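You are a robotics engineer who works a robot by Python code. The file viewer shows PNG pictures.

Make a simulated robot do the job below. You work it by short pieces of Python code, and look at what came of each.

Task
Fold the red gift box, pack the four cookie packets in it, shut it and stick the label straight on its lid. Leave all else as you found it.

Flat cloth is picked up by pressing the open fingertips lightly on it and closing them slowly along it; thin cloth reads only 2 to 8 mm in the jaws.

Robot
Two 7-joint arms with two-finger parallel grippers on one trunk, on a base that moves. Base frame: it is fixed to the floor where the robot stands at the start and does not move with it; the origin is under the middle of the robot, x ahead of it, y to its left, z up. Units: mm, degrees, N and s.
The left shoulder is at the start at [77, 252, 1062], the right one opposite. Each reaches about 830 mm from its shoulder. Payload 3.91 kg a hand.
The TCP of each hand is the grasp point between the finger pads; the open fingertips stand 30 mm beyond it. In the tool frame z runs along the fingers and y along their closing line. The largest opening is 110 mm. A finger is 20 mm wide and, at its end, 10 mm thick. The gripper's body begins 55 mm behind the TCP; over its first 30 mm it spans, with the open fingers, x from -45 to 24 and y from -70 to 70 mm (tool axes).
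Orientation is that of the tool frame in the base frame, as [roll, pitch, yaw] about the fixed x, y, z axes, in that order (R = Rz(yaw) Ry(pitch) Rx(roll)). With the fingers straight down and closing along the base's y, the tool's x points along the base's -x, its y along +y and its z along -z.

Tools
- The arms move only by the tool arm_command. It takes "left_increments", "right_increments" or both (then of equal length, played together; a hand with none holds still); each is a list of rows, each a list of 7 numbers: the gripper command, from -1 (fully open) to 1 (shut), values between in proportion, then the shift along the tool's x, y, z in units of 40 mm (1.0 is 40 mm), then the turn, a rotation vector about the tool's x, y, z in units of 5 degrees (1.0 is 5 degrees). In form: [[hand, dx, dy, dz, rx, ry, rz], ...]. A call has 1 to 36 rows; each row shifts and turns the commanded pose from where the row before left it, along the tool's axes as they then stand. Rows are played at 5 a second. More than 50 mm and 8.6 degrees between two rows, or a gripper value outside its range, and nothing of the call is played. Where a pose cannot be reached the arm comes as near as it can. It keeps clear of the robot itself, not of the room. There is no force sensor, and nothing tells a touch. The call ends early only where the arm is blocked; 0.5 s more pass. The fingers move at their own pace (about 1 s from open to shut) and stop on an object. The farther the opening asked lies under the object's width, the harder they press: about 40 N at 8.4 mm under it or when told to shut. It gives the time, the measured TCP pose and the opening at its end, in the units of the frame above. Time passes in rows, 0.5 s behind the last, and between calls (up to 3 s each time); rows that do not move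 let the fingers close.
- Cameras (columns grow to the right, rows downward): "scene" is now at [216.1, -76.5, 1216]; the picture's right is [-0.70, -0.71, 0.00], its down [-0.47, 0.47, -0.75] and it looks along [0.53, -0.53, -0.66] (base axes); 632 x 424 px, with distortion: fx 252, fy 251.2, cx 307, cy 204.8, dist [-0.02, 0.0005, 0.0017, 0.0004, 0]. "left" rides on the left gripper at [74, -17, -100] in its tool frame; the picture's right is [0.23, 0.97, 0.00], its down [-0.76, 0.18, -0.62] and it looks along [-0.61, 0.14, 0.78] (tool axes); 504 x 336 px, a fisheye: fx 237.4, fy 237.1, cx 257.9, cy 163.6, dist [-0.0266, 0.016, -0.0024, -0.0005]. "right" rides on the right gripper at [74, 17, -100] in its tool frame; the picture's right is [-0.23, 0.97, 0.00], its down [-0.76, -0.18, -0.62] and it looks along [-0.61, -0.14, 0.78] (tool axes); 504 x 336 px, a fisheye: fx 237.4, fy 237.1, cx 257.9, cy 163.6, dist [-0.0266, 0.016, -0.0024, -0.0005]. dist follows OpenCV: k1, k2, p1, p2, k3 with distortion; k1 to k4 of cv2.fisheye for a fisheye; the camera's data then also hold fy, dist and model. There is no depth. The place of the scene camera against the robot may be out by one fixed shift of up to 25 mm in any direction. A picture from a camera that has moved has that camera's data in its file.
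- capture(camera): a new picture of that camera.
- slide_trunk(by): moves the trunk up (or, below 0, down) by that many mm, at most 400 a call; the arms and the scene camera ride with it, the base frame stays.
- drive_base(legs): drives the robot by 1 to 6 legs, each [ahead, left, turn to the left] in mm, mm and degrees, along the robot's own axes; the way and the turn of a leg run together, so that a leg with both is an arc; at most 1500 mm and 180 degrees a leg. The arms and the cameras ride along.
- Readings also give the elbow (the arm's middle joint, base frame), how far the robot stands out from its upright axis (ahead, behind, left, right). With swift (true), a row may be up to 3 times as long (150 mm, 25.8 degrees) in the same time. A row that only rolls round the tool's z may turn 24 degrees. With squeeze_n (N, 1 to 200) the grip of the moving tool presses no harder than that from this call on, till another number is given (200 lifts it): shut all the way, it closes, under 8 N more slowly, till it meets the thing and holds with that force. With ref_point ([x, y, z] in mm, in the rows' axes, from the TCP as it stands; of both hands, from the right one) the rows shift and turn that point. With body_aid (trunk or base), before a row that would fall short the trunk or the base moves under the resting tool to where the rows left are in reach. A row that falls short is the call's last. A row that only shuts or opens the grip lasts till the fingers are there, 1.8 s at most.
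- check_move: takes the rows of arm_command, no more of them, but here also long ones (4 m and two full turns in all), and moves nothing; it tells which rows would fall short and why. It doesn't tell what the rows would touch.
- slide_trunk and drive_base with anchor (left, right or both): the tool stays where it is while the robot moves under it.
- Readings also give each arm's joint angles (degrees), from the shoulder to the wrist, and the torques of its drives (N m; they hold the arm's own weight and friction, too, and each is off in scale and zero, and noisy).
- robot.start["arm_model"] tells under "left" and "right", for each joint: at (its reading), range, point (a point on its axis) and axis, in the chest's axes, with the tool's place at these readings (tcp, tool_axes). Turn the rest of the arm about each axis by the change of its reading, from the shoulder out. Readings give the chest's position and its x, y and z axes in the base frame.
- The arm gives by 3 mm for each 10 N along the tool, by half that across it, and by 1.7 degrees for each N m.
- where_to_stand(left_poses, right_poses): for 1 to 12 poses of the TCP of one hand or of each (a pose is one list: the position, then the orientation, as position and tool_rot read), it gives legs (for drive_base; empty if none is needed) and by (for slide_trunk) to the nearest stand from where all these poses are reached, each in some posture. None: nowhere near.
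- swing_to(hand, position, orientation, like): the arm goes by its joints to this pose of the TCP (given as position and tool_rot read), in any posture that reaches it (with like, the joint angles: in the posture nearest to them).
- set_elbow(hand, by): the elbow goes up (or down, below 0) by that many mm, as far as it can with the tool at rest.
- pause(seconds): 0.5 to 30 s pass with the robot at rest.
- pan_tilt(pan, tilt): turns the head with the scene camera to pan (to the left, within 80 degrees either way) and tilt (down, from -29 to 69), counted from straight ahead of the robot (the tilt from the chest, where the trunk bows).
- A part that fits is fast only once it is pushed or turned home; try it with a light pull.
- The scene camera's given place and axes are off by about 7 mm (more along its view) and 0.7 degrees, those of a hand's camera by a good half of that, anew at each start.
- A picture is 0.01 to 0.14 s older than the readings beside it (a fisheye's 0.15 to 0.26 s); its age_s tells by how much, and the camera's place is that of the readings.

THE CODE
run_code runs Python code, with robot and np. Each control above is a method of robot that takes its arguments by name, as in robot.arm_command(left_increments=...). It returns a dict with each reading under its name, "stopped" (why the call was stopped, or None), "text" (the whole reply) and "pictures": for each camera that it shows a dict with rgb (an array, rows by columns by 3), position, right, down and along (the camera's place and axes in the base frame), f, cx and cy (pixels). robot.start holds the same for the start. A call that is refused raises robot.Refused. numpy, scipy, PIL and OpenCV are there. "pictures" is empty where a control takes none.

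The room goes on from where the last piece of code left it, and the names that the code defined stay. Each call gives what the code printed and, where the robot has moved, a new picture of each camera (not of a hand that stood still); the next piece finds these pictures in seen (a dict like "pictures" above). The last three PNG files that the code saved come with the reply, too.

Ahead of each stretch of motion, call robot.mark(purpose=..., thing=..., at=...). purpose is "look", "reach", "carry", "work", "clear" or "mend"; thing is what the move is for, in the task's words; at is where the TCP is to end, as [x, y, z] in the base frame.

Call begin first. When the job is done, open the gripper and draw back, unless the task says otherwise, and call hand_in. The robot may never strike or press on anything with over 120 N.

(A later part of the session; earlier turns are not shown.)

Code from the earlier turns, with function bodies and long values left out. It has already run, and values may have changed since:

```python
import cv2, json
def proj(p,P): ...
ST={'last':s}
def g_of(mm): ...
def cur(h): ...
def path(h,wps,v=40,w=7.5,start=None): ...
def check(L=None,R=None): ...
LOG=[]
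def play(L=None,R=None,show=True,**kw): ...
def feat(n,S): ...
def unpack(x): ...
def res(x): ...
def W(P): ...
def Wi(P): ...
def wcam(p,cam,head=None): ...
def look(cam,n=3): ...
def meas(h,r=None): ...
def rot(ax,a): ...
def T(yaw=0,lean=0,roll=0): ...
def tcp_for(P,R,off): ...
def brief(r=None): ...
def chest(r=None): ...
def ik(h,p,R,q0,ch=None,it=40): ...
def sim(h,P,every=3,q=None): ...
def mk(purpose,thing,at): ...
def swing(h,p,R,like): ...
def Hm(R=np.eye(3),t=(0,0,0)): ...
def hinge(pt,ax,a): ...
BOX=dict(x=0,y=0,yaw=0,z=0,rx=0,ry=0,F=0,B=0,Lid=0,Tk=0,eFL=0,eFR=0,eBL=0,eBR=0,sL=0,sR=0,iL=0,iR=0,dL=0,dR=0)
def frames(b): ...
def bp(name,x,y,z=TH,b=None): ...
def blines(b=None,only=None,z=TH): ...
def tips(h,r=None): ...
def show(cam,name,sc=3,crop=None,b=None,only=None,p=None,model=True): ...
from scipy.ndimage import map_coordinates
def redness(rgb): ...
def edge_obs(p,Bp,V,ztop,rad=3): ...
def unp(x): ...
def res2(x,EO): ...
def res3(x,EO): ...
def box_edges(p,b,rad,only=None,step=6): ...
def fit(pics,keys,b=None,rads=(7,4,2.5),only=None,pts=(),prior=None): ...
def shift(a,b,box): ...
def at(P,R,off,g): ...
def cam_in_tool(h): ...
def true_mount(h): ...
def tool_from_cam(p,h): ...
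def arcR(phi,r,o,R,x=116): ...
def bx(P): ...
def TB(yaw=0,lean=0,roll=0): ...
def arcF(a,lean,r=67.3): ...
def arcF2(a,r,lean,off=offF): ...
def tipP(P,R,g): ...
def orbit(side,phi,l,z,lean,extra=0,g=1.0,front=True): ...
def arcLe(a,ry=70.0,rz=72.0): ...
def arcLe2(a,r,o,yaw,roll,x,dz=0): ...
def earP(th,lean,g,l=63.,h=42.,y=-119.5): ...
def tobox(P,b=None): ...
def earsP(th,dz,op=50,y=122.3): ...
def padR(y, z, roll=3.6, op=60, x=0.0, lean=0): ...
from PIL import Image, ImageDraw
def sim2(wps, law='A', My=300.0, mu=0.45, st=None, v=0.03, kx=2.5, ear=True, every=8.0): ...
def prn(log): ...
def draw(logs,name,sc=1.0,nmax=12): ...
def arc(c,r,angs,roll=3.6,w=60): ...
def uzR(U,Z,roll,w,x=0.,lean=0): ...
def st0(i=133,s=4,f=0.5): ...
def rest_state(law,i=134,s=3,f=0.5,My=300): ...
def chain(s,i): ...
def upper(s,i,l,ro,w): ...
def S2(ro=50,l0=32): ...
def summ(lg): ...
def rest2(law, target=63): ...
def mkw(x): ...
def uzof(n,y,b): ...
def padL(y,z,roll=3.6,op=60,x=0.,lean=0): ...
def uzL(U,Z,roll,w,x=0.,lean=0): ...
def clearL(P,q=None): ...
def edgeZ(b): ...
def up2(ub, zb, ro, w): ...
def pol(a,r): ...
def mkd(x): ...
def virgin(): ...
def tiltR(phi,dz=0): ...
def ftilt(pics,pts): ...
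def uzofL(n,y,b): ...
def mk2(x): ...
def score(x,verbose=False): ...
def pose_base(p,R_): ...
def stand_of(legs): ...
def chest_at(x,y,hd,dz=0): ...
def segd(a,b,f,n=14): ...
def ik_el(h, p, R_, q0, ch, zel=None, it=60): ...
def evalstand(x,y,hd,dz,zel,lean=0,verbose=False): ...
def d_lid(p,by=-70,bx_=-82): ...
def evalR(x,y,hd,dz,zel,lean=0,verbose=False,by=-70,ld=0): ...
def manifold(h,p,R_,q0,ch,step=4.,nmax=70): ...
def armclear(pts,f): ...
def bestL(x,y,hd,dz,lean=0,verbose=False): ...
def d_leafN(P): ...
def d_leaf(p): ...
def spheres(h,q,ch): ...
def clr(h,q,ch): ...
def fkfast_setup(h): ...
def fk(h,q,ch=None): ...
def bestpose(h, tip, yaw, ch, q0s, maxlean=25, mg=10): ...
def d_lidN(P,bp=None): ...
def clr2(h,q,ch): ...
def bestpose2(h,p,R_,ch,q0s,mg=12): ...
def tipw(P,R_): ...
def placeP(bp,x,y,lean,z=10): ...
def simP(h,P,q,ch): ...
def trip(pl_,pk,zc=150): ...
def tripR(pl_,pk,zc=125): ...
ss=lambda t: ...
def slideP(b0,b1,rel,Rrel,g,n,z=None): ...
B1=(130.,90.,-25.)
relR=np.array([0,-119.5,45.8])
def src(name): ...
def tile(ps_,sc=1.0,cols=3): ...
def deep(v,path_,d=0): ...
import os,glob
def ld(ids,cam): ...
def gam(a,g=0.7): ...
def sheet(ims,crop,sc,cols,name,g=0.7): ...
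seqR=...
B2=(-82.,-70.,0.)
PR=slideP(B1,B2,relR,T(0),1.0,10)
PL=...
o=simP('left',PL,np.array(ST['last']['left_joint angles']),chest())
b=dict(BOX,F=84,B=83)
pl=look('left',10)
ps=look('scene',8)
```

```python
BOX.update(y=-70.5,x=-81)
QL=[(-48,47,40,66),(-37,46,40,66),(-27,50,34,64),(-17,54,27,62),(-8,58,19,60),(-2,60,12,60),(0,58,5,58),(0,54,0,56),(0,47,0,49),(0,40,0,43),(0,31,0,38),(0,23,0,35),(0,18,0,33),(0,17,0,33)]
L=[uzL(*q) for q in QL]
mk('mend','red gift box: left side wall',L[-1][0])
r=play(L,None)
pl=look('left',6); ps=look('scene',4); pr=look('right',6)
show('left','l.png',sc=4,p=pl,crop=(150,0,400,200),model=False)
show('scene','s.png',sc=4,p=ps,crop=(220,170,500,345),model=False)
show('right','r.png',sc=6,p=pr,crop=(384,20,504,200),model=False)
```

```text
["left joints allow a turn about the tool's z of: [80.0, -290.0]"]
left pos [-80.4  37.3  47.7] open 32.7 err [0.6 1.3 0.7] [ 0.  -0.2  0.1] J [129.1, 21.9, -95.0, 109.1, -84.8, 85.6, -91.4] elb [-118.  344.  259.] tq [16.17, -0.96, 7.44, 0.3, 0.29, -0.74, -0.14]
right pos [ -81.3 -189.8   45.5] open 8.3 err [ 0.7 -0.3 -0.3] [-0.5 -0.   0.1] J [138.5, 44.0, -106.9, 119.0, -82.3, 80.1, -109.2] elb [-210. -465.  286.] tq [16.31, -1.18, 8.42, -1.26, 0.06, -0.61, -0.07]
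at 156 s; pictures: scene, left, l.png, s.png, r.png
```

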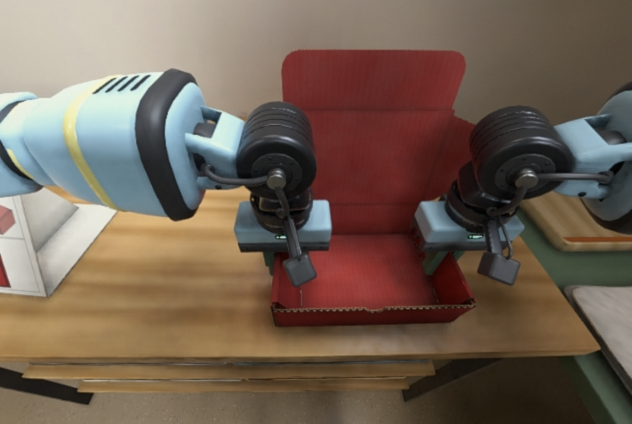

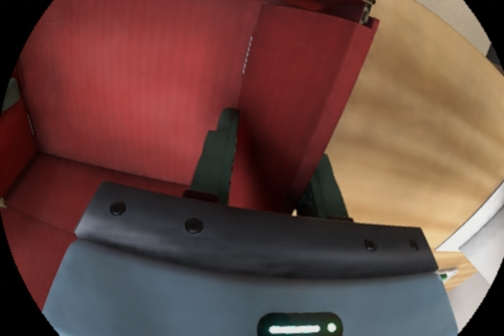

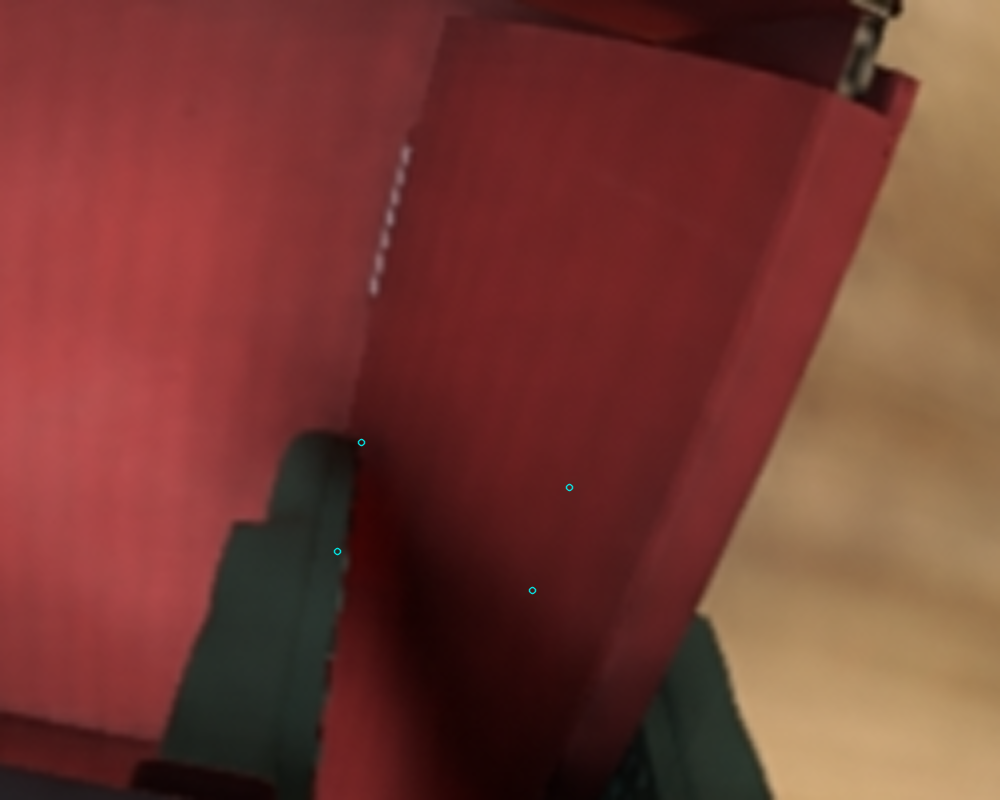

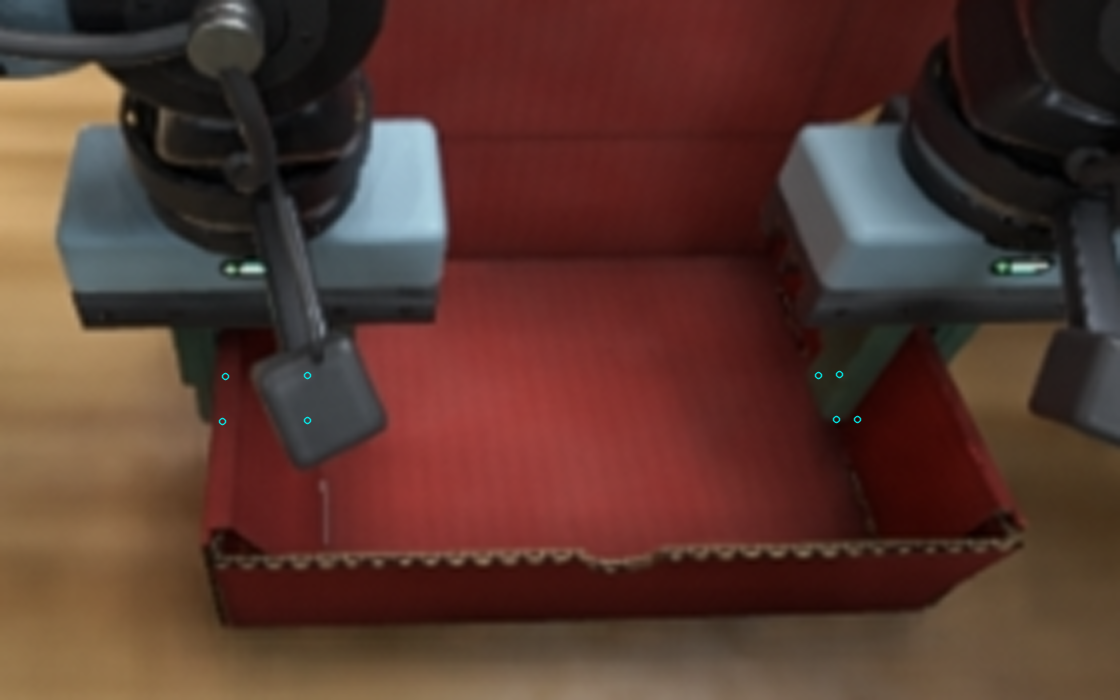

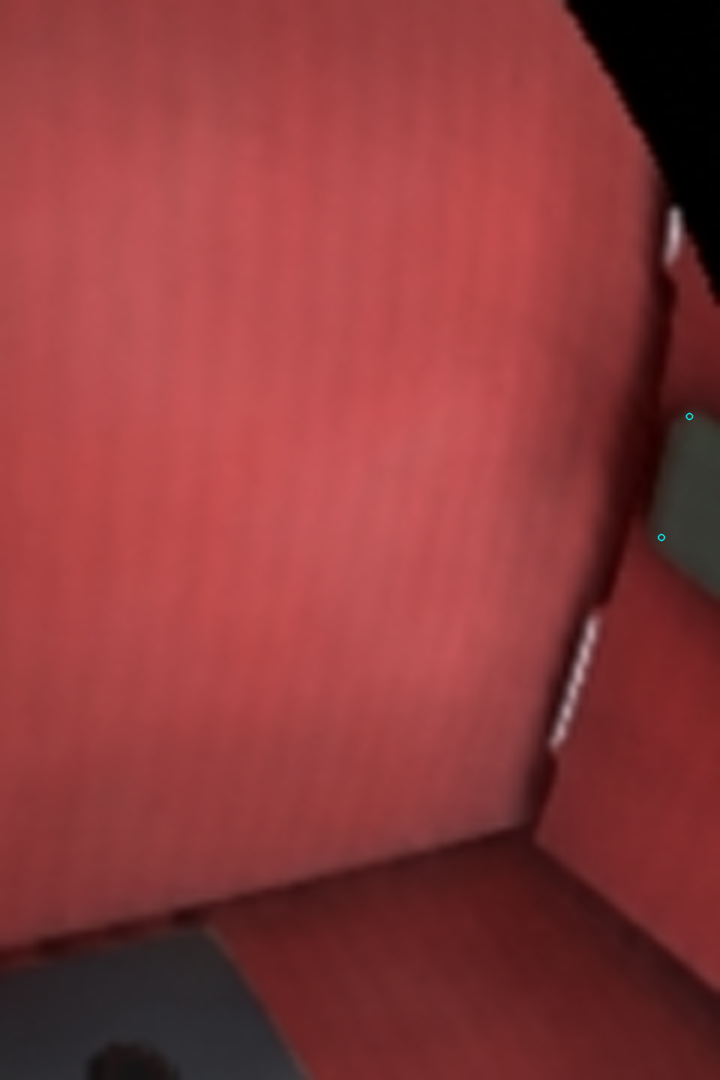

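```python
L=[uzL(0,17,0,26),uzL(0,17.5,0,19),uzL(0,18,0,12),uzL(0,18.5,0,8.3)]
p,R_,g=L[-1]; L[-1]=(p,R_,g_of(4)); L+=[(p,R_,1.0)]*3
mk('mend','red gift box: left inner panel',p)
r=play(L,None)
pl=look('left',6); ps=look('scene',4); pr=look('right',6)
show('left','l.png',sc=4,p=pl,crop=(150,0,400,200),model=False)
seqR.append(pr['rgb'].astype(float))
sheet(seqR[2:5]+seqR[-1:],(465,95,504,170),10,4,'r.png')
sheet([pl['rgb'].astype(float)],(0,80,70,210),8,1,'s.png',0.6)
```

```text
["left joints allow a turn about the tool's z of: [80.0, -290.0]"]
left pos [-79.7  50.1  48.1] open 8.6 err [ 1.3  1.8 -0.4] [-0.2 -0.1 -0. ] J [129.2, 24.2, -94.9, 110.7, -84.8, 85.8, -92.3] elb [-121.  354.  258.] tq [16.92, 0.46, 7.56, -0.69, 0.16, -0.23, -0.3]
right pos [ -82.2 -190.    47.3] open 8.2 err [-0.2 -0.5  1.5] [-0.2  0.  -0. ] J [138.5, 44.1, -106.8, 119.0, -82.3, 80.0, -109.2] elb [-210. -465.  286.] tq [15.4, -0.57, 7.42, -1.45, -0.1, -0.02, -0.12]
at 158 s; pictures: scene, left, l.png, r.png, s.png
```

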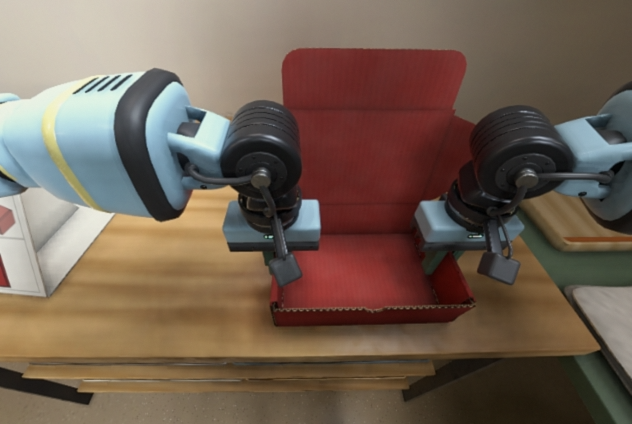

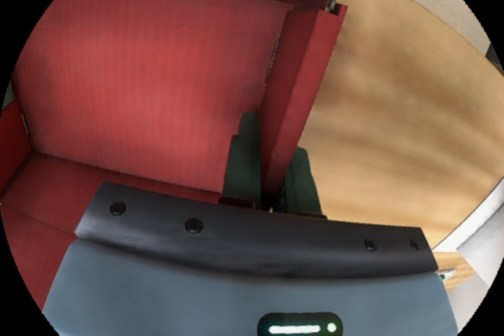

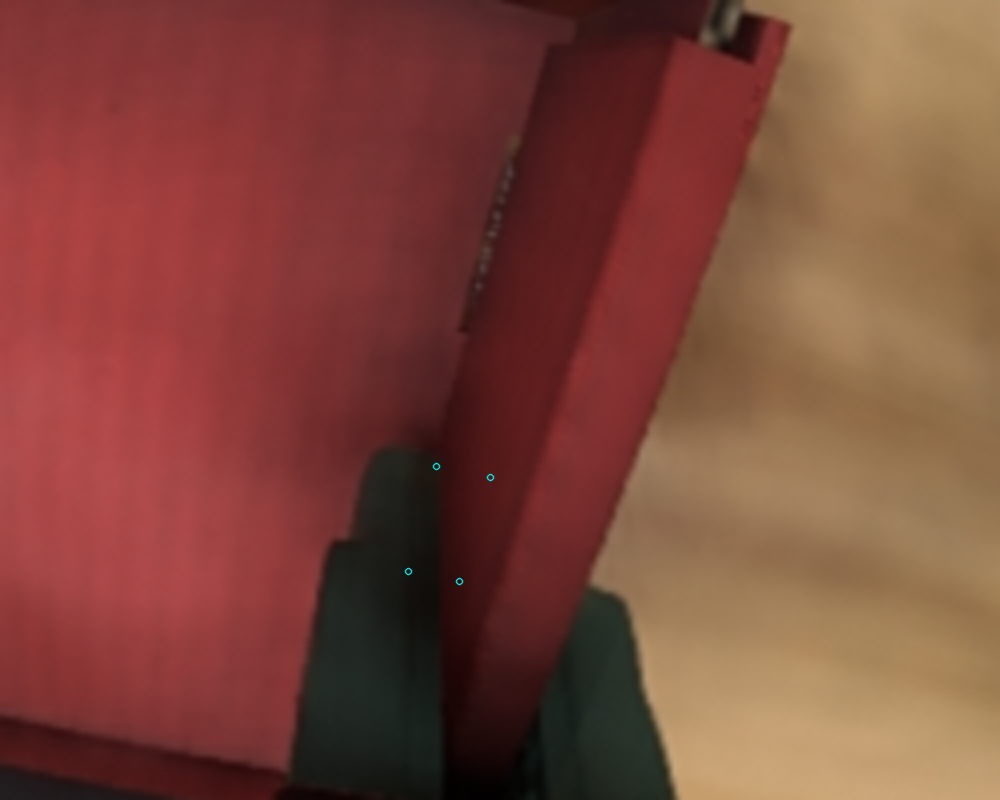

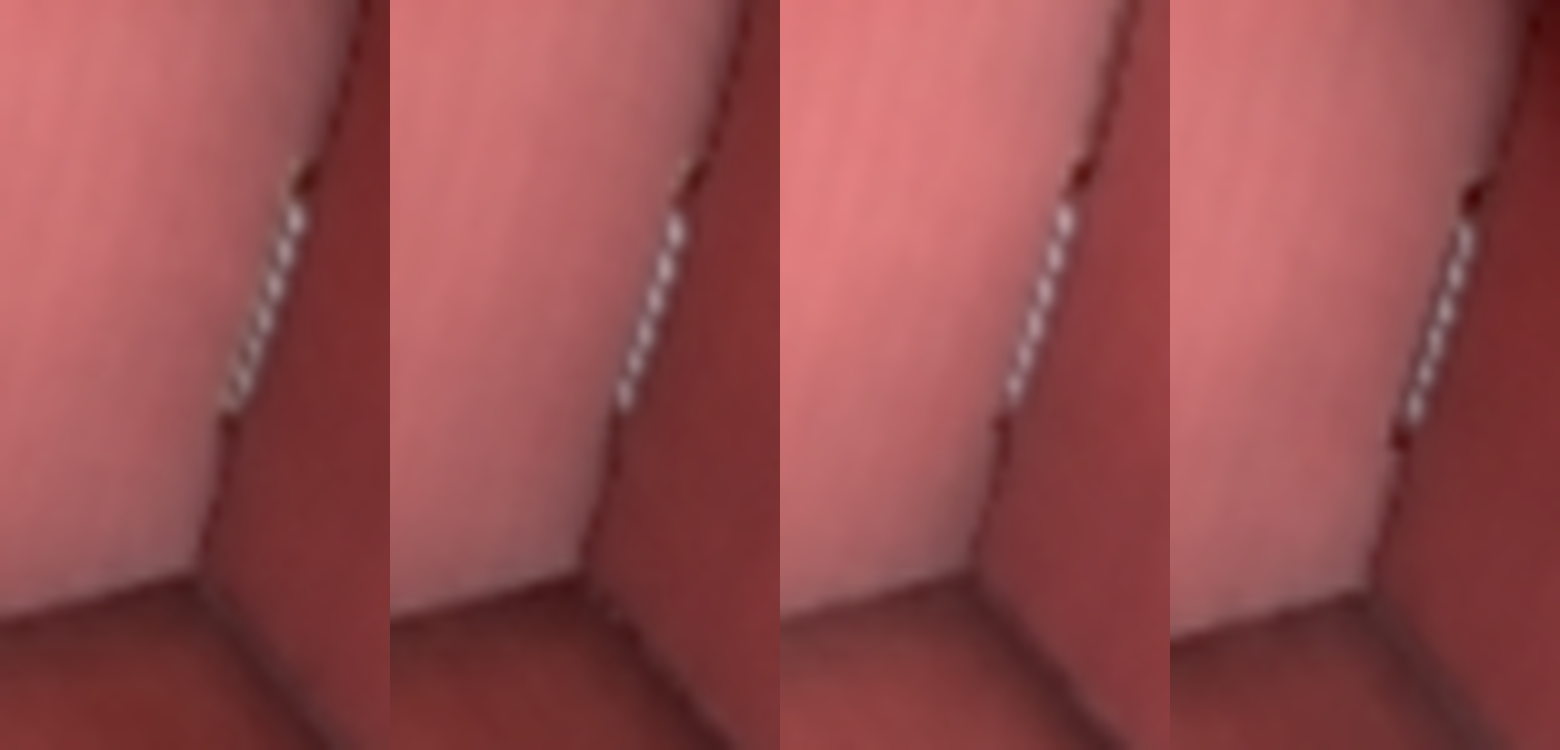

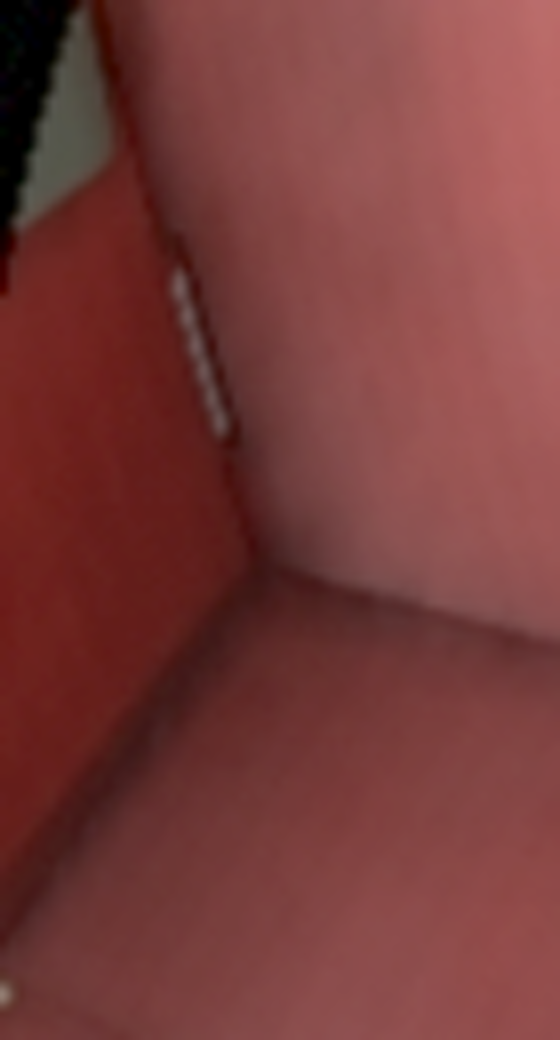

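```python
pL0,RL0,_=cur('left'); pR0,RR0,_=cur('right')
L=[(pL0+[0,0,-d],RL0,1.0) for d in(0,0,3,6,9,12,13,13)]
R=[(pR0+[0,0,-d],RR0,1.0) for d in(0,0,3,6,9,11,12,12)]
mk('work','red gift box: inner panels, tabs into slots',L[-1][0])
r=play(L,R,squeeze_n=14)
pl2=look('left',6); ps=look('scene',4); pr=look('right',6)
seqR.append(pr['rgb'].astype(float))
sheet(seqR[3:5]+seqR[-2:],(465,95,504,170),10,4,'r.png')
sheet([pl['rgb'].astype(float),pl2['rgb'].astype(float)],(5,95,50,170),10,2,'s.png',0.6)
sheet([pl['rgb'].astype(float),pl2['rgb'].astype(float)],(240,0,360,120),6,2,'l.png',0.6)
```

```text
["left joints allow a turn about the tool's z of: [80.0, -290.0]", "right joints allow a turn about the tool's z of: [280.0, -60.0]"]
left pos [-79.6  49.8  44.6] open 9.2 err [1.4 1.5 9.1] [-0.2 -0.3 -0. ] J [128.5, 24.1, -95.2, 110.4, -85.7, 85.5, -92.4] elb [-122.  352.  252.] tq [11.56, -0.17, 2.81, 0.6, 0.06, -0.67, -0.1]
right pos [ -81.5 -190.6   45.5] open 8.3 err [ 0.5 -1.1 11.7] [-0.1  0.  -0. ] J [138.0, 44.1, -106.6, 118.6, -82.6, 80.0, -109.4] elb [-211. -464.  282.] tq [7.15, -2.34, 0.86, 0.31, -0.02, -0.92, -0.06]
at 159 s; pictures: scene, left, r.png, s.png, l.png
```

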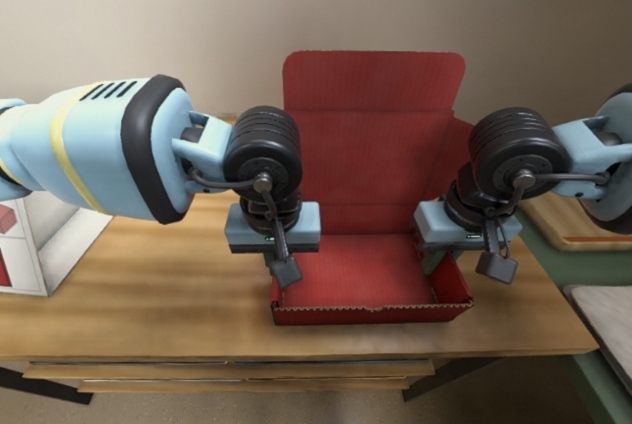

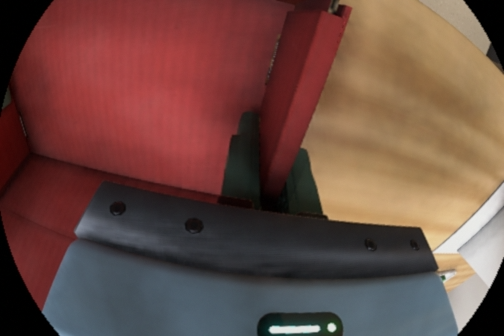

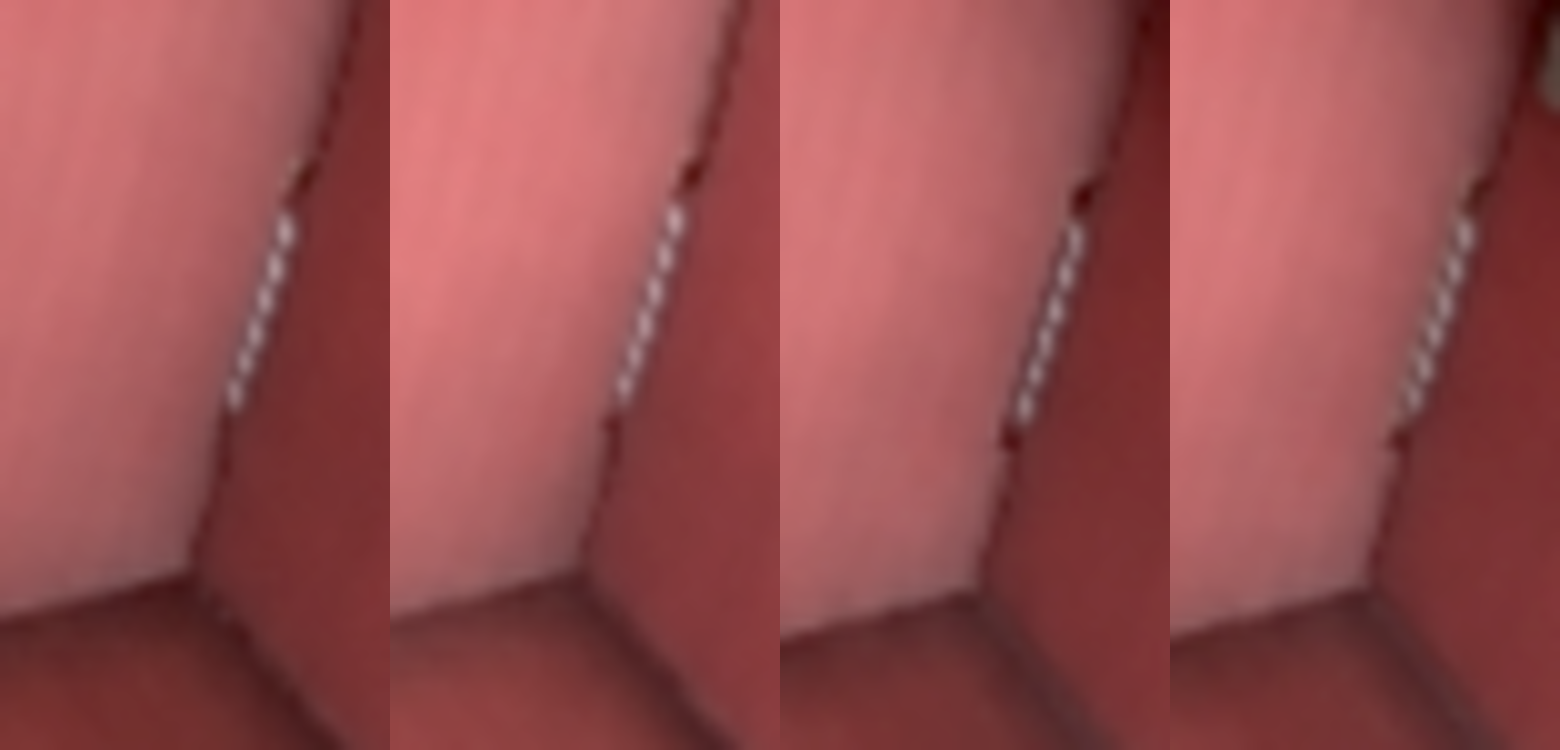

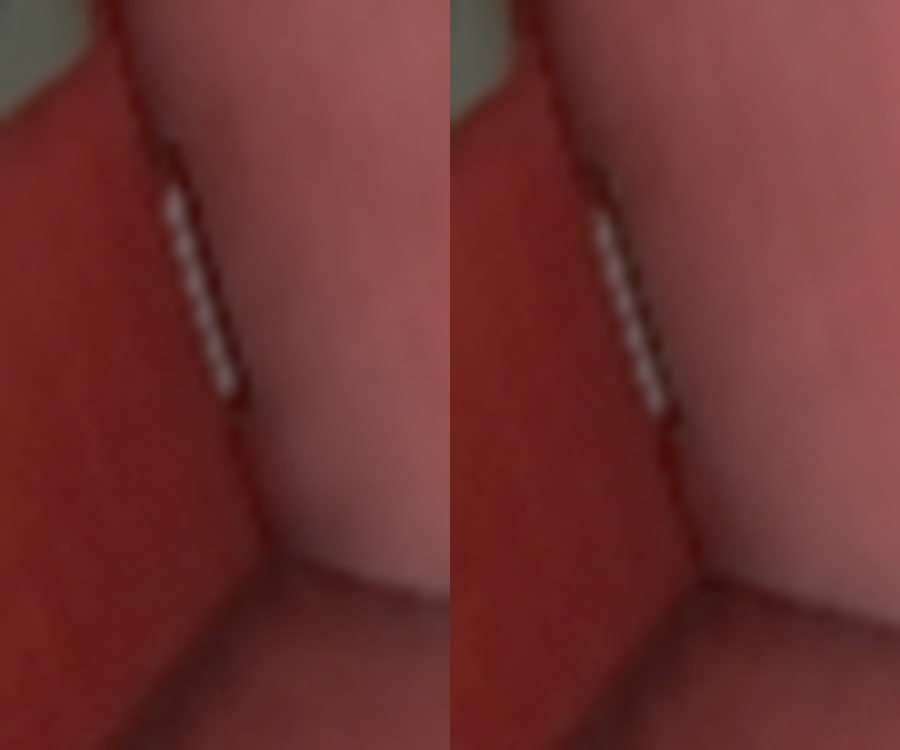

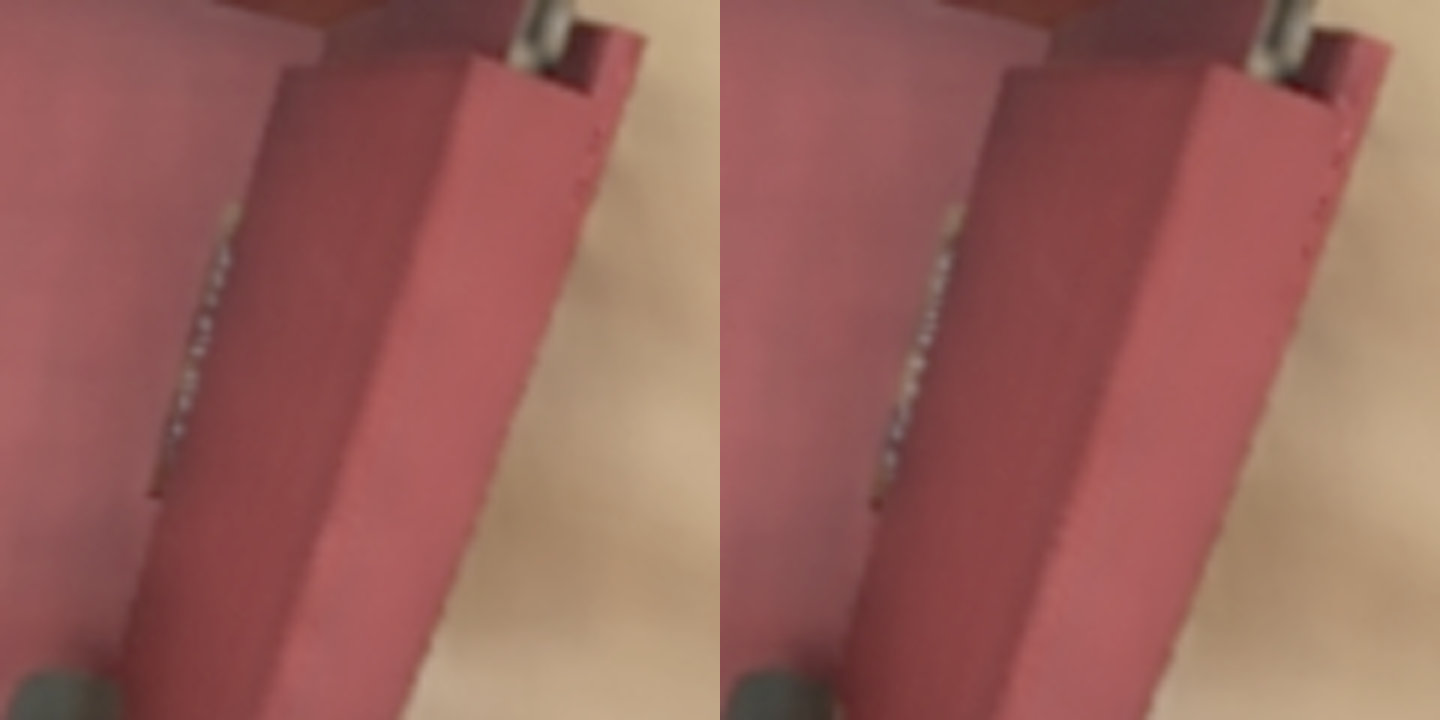

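```python
L=[(np.r_[pL0[:2],z],RL0,1.0) for z in(40,43,43)]
R=[(np.r_[pR0[:2],z],RR0,1.0) for z in(40,44,44)]
mk('clear','red gift box: side walls',L[-1][0])
r=play(L,R,show=False)
r=play(L[-1:]*3,R[-1:]*3,squeeze_n=6)
pl3=look('left',6); ps=look('scene',4); pr=look('right',6)
seqR.append(pr['rgb'].astype(float))
sheet(seqR[4:5]+seqR[-3:],(465,95,504,170),10,4,'r.png')
sheet([p_['rgb'].astype(float) for p_ in(pl,pl2,pl3)],(5,95,50,170),10,3,'s.png',0.6)
show('scene','l.png',sc=4,p=ps,crop=(220,170,500,345),model=False)
```

```text
["left joints allow a turn about the tool's z of: [80.0, -290.0]", "right joints allow a turn about the tool's z of: [290.0, -60.0]"]
["left joints allow a turn about the tool's z of: [80.0, -290.0]", "right joints allow a turn about the tool's z of: [290.0, -60.0]"]
left pos [-79.6  49.8  44.5] open 9.2 err [1.4 1.5 1.5] [-0.  -0.1 -0. ] J [128.6, 24.1, -95.1, 110.7, -85.5, 85.6, -92.2] elb [-122.  353.  253.] tq [16.96, 0.38, 6.84, -0.2, 0.21, -0.18, -0.13]
right pos [ -81.6 -190.7   45.5] open 8.3 err [ 0.4 -1.2  1.5] [-0.1  0.  -0. ] J [138.0, 44.2, -106.5, 119.0, -82.7, 80.1, -109.1] elb [-208. -466.  284.] tq [14.64, -1.15, 6.61, -0.87, 0.11, -0.06, -0.07]
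at 161 s; pictures: scene, r.png, s.png, l.png
```

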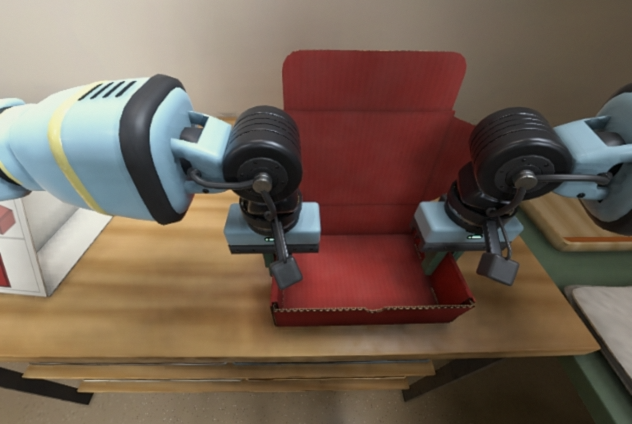

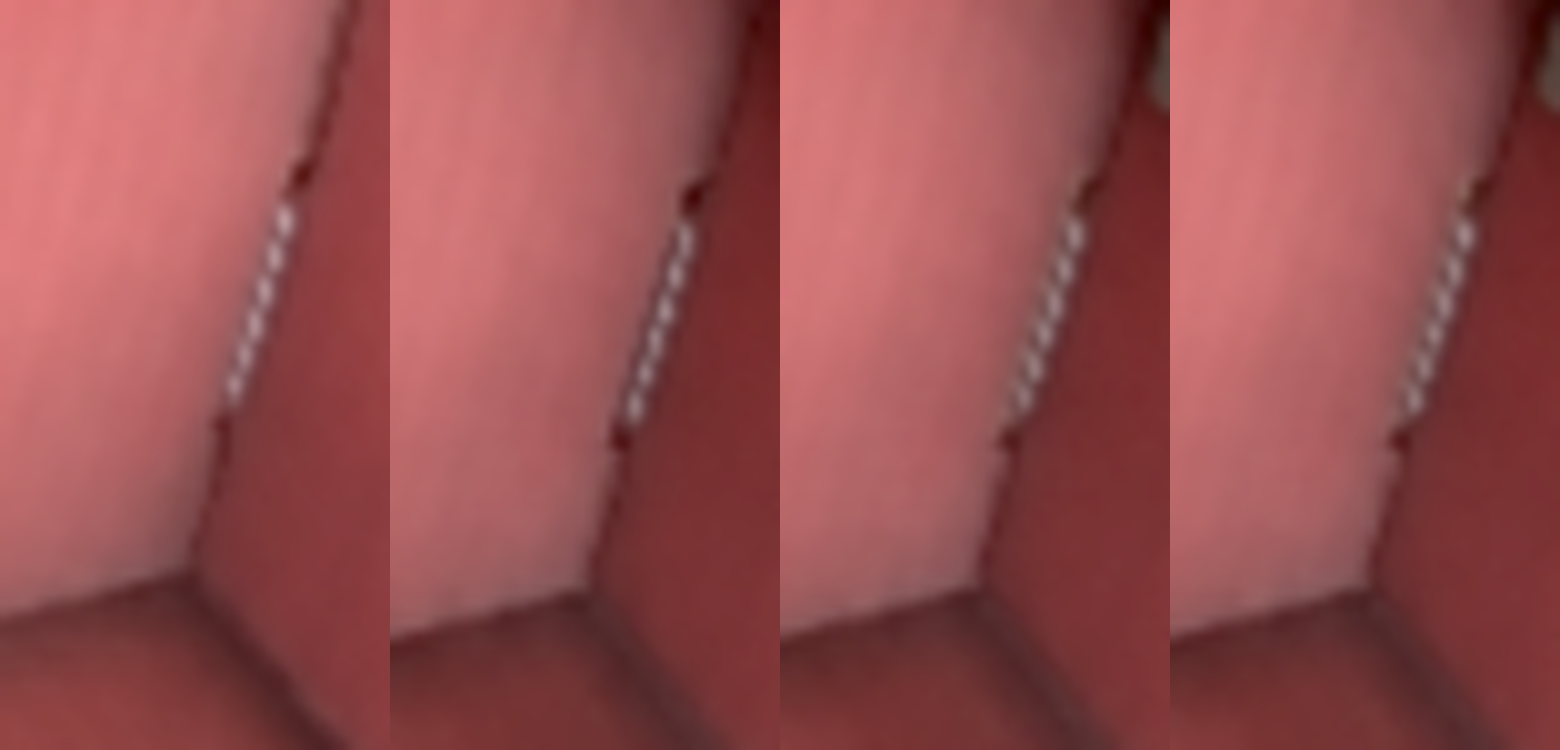

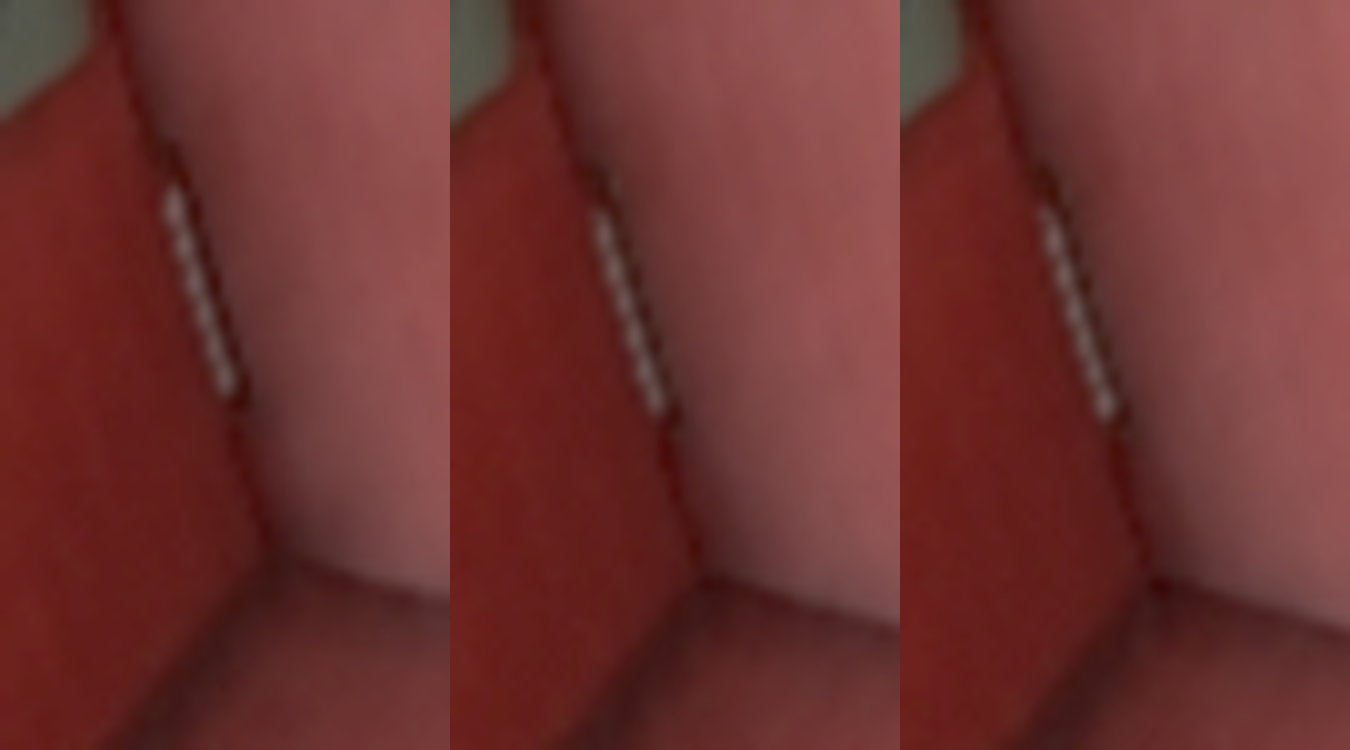

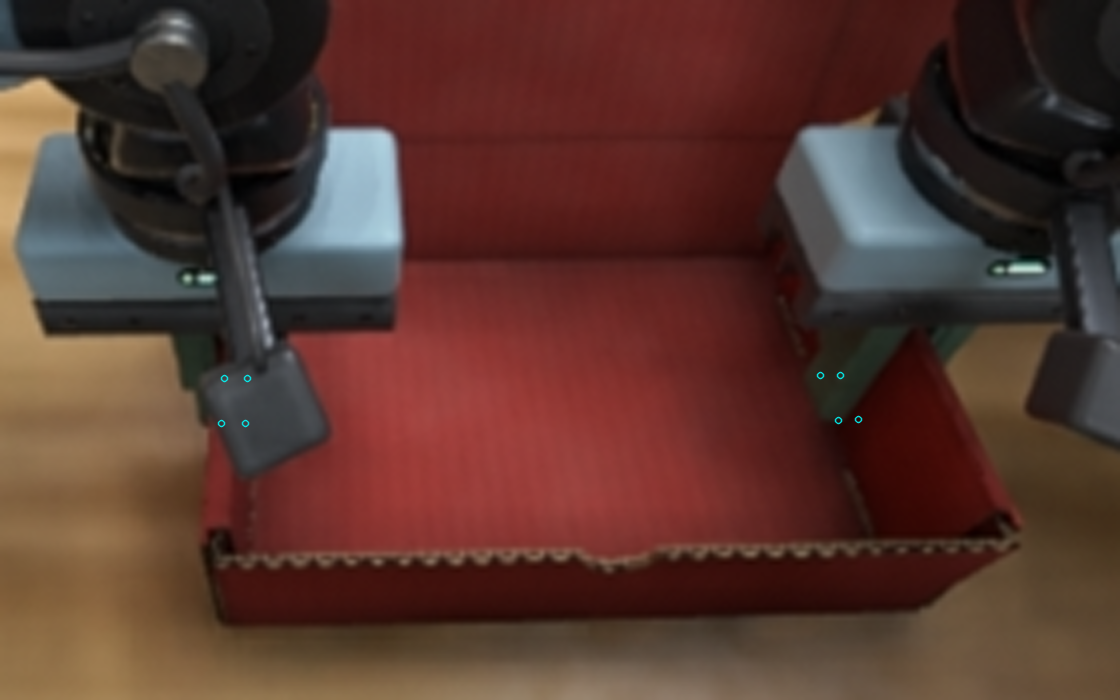

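```python
p,R_,g=cur('right')
R=[(p+[0,-0.5,0.5],R_,g_of(w)) for w in(12,15,18)]
r=play(None,R,squeeze_n=200)
pl4=look('left',6); ps=look('scene',4); pr=look('right',6)
sheet([p_['rgb'].astype(float) for p_ in(pl2,pl3,pl4)],(5,95,50,170),10,3,'s.png',0.6)
show('right','r.png',sc=4,p=pr,crop=(150,0,400,200),model=False)
show('scene','l.png',sc=4,p=ps,crop=(220,170,500,345),model=False)
```

```text
["right joints allow a turn about the tool's z of: [290.0, -60.0]"]
left pos [-79.5  49.7  44.5] open 9.2 err [1.5 1.3 1.5] [-0.  -0.1 -0. ] J [128.6, 24.1, -95.1, 110.6, -85.5, 85.6, -92.2] elb [-122.  353.  253.] tq [17.23, 0.36, 7.12, -0.76, 0.2, 0.06, -0.3]
right pos [ -82.1 -188.5   44.4] open 17.9 err [-0.1  1.5 -0.1] [-0.1  0.  -0. ] J [137.9, 44.1, -106.5, 118.9, -82.7, 80.0, -109.2] elb [-208. -463.  282.] tq [15.35, -1.04, 7.24, -1.73, -0.17, 0.2, -0.04]
at 162 s; pictures: scene, right, s.png, r.png, l.png
```

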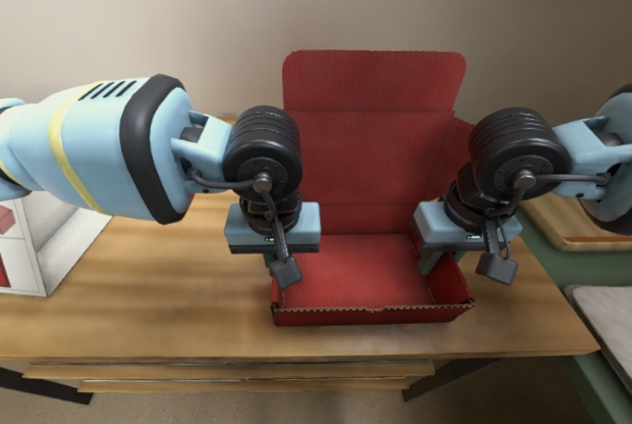

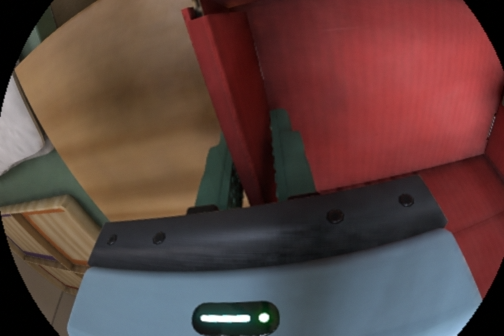

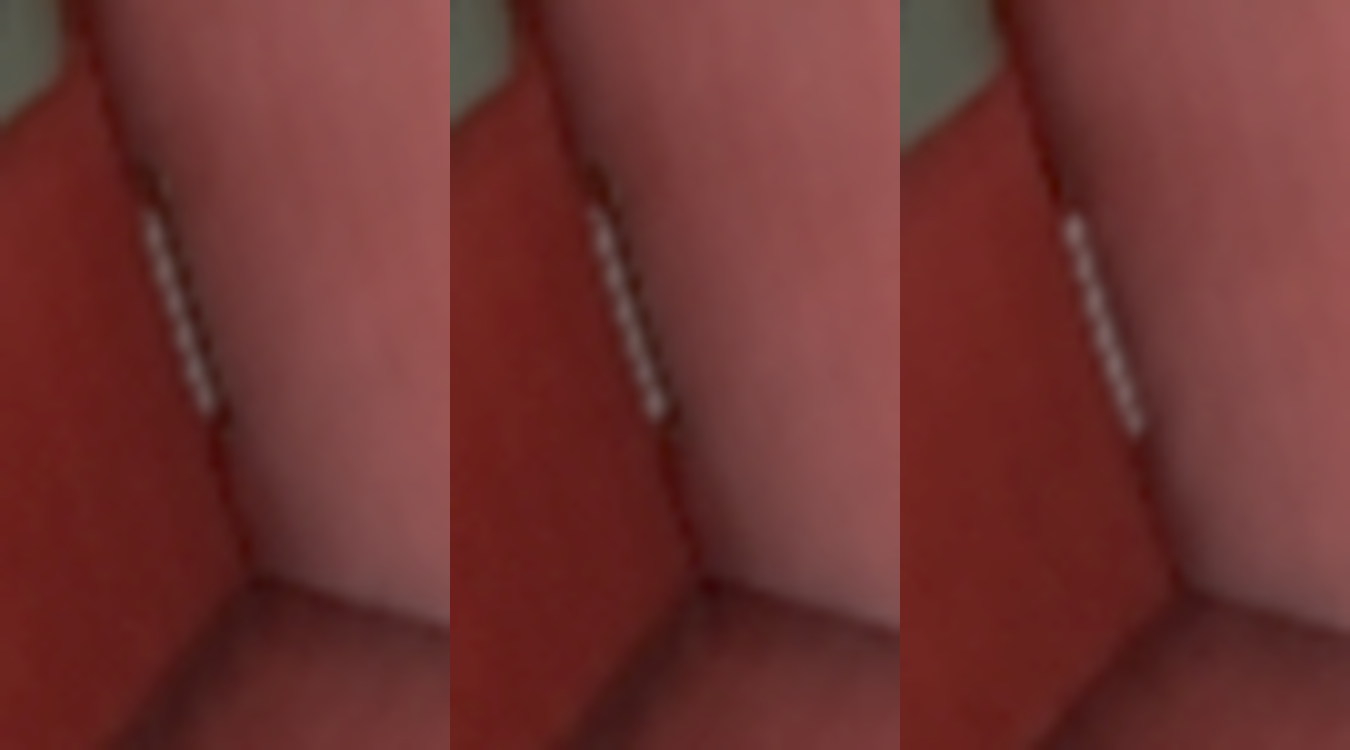

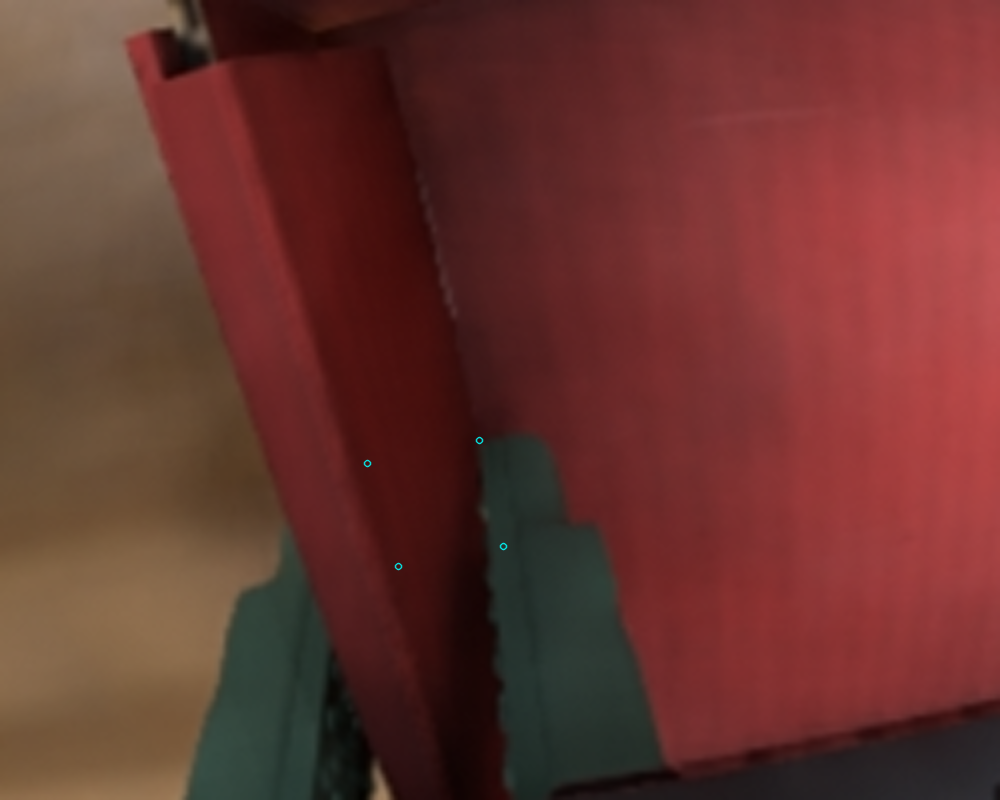

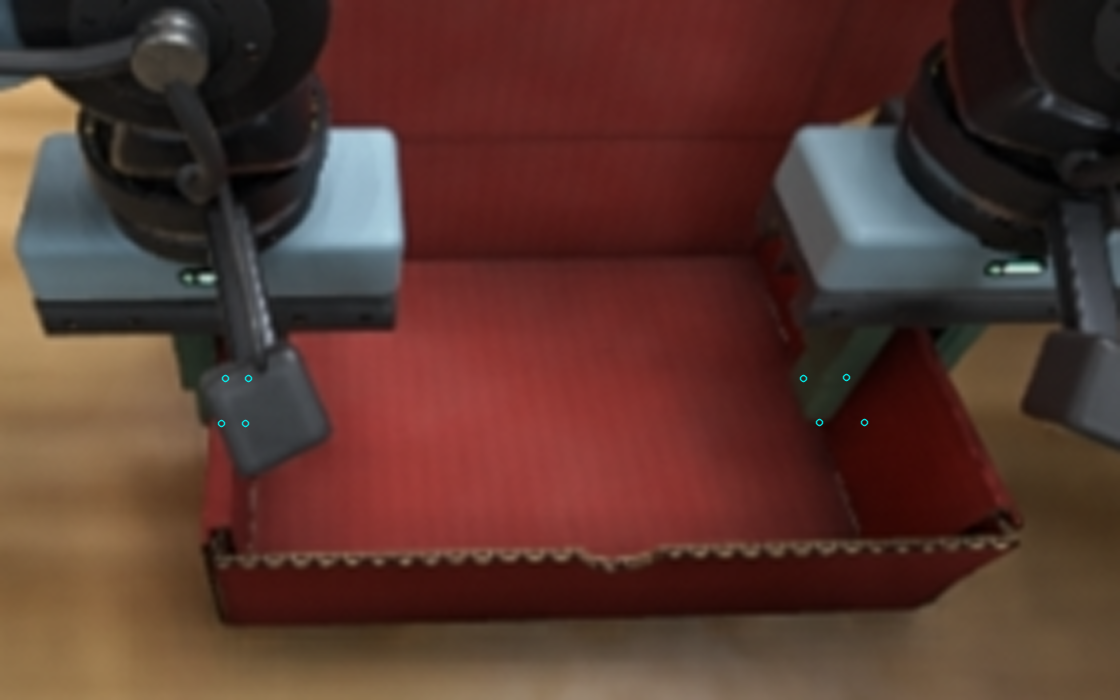

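```python
CREL={}
for h,p_ in(('left',pl4),('right',pr)):
    t_,R_=meas(h); CREL[h]=(R_.T@(p_['position']-t_),[R_.T@p_[k] for k in('right','down','along')],p_)
    print(h,np.round(CREL[h][0],1))
def picat(h,r,rgb):
    t_,R_=meas(h,r); c,ax,p0_=CREL[h]; q=dict(p0_); q['rgb']=rgb; q['position']=t_+R_@c
    for k,a in zip(('right','down','along'),ax): q[k]=R_@a
    return q,t_,R_
def prof(h,r,rgb,x0=-68,x1=-45):
    q,t_,R_=picat(h,r,rgb); c=CREL[h][0]; sg=1 if h=='right' else -1
    # plane z=76 over the table, in tool axes; v = distance from the TCP towards the box's inside
    vs=np.arange(-22,22,0.05); xs=np.arange(x0,x1,0.5); zt=t_[2]-76
    P=np.array([[-x,sg*v,zt] for x in xs for v in vs])@R_.T+t_
    uv=proj(q,P); im=np.stack([map_coordinates(rgb[...,k].astype(float),[uv[:,1],uv[:,0]],order=3) for k in range(3)],-1).reshape(len(xs),len(vs),3)
    return vs,im,(abs(c[1]),zt-c[2])
fs=sorted(glob.glob('pics/*.png')); print(' '.join(f[5:-4] for f in fs if int(f[5:8])>807))
print(' '.join(f[5:-4] for f in fs if 520<int(f[5:8])<582)); print(len(LOG))
```

```text
left [ 74.7 -20.  -97. ]
right [  73.8   16.  -103.4]
809_right 810_right 811_right 812_right 813_right 814_right 815_left 816_left 817_left 818_left 819_left 820_left 821_scene 822_scene 823_scene 824_scene 825_scene 826_scene 827_left 827_right 827_scene 829_left 829_right 829_scene 831_left 832_left 833_left 834_left 835_left 836_left 837_scene 838_scene 839_scene 840_scene 841_right 842_right 843_right 844_right 845_left 845_right 845_scene 846_left 847_left 848_left 849_left 850_left 851_left 852_left 853_left 854_left 855_left 856_scene 857_scene 858_scene 859_scene 860_scene 861_scene 862_scene 863_scene 865_left 866_left 867_left 868_left 869_left 870_left 871_scene 872_scene 873_scene 874_scene 875_right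 876_right 877_right 878_right 879_right 880_right 881_left 881_right 881_scene 883_left 884_left 885_left 886_left 887_left 888_left 889_scene 890_scene 891_scene 892_scene 893_right 894_right 895_right 896_right 897_right 898_right 899_left 899_right 899_scene 901_left 902_left 903_left 904_left 905_left 906_left 907_scene 908_scene 909_scene 910_scene 911_right 912_right 913_right 914_right 915_right 916_right 917_left 917_right 917_scene 920_left 921_left 922_left 923_left 924_left 925_left 926_scene 927_scene 928_scene 929_scene 930_right 931_right 932_right 933_right 934_right 935_right 936_left 936_right 936_scene 938_left 939_left 940_left 941_left 942_left 943_left 944_scene 945_scene 946_scene 947_scene 948_right 949_right 950_right 951_right 952_right 953_right 954_left 954_right 954_scene
522_scene 523_scene 524_scene 525_right 526_right 527_right 528_left 528_right 528_scene 530_scene 531_scene 532_scene 533_right 534_right 535_right 536_left 536_right 536_scene 538_scene 539_scene 540_scene 541_right 542_right 543_right 544_left 545_left 546_left 547_left 547_right 547_scene 549_scene 550_scene 551_scene 552_right 553_right 554_right 555_left 556_left 557_left 558_left 558_right 558_scene 560_scene 561_scene 562_scene 563_right 564_right 565_right 566_left 567_left 568_left 569_left 569_right 569_scene 571_left 571_right 571_scene 573_scene 574_scene 575_scene 576_right 577_right 578_right 579_left 580_left 581_left
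74
at 162 s; pictures: none, as the robot has not moved
```

```python
for i in range(62,74): r=LOG[i]; print(i,r['clock'],r['left_opening'],r['right_opening'])
FR_=[('R 49 10.9','right',49,[552,553,554,558]),('R 50 pinch','right',50,[563,564,565,569]),('R 63','right',63,[762,769,770,771]),('R 64','right',64,[781,782,783,784]),('R 65 open32','right',65,range(796,802)),('R 66 repinch','right',66,range(809,815)),
 ('R 69','right',69,range(893,899)),('R 70 push','right',70,range(911,917)),('R 73 open18','right',73,range(948,954)),
 ('L 60 jam','left',60,range(690,694)),('L 61','left',61,range(704,708)),('L 62 pinch','left',62,range(718,722)),('L 63 free','left',63,[754,755,756,757,766,767,768]),('L 68 open33','left',68,range(865,871)),('L 69 pinch','left',69,range(883,889)),('L 70 push','left',70,range(901,907)),('L 73','left',73,range(938,944))]
rows=[]; PRF={}
for nm,h,li,ids in FR_:
    vs,im,cam=prof(h,LOG[li],ld(ids,h),-82,-45); PRF[nm]=(vs,im,cam)
    # align at the outer silhouette, row by row
    G=np.log(im[...,0]+5)-np.log(im[...,1]+5); e=[]
    for g_ in G[24:]:
        k=np.argmax(g_>0.62); e.append(vs[k])
    e=np.array(e); co=np.polyfit(np.arange(24,len(G)),e,1); al=np.array([[np.interp(np.arange(-3,14,0.025)+np.polyval(co,j),vs,im[j,:,k]) for k in range(3)] for j in range(len(G))]).transpose(0,2,1)
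    PRF[nm]+=(al,np.polyval(co,45))
    a=np.clip(al/al[30:,200:380,0].mean()*190,0,255).astype(np.uint8).copy()
    for m in range(0,14): cv2.line(a,(int((m+3)*40),0),(int((m+3)*40),6),(0,255,255),1)
    cv2.putText(a,nm+' %.0f/%.0f'%(cam[0]-np.polyval(co,45),cam[1]),(470,50),0,0.5,(255,255,255),1); rows.append(a)
rows.append(np.zeros_like(rows[0]))
Image.fromarray(np.hstack([np.vstack(rows[:9]),np.vstack(rows[9:])])).save('a.png')
```

```text
62 142.4 8.4 8.4
63 143.7 30.6 8.4
64 146.5 30.6 8.4
65 147.6 30.6 31.7
66 149.5 30.6 8.2
67 152.7 65.7 8.2
68 155.8 32.7 8.3
69 157.5 8.6 8.2
70 159.4 9.2 8.3
71 160.4 9.1 8.3
72 161.0 9.2 8.3
73 162.0 9.2 17.9
at 162 s; pictures: a.png
```

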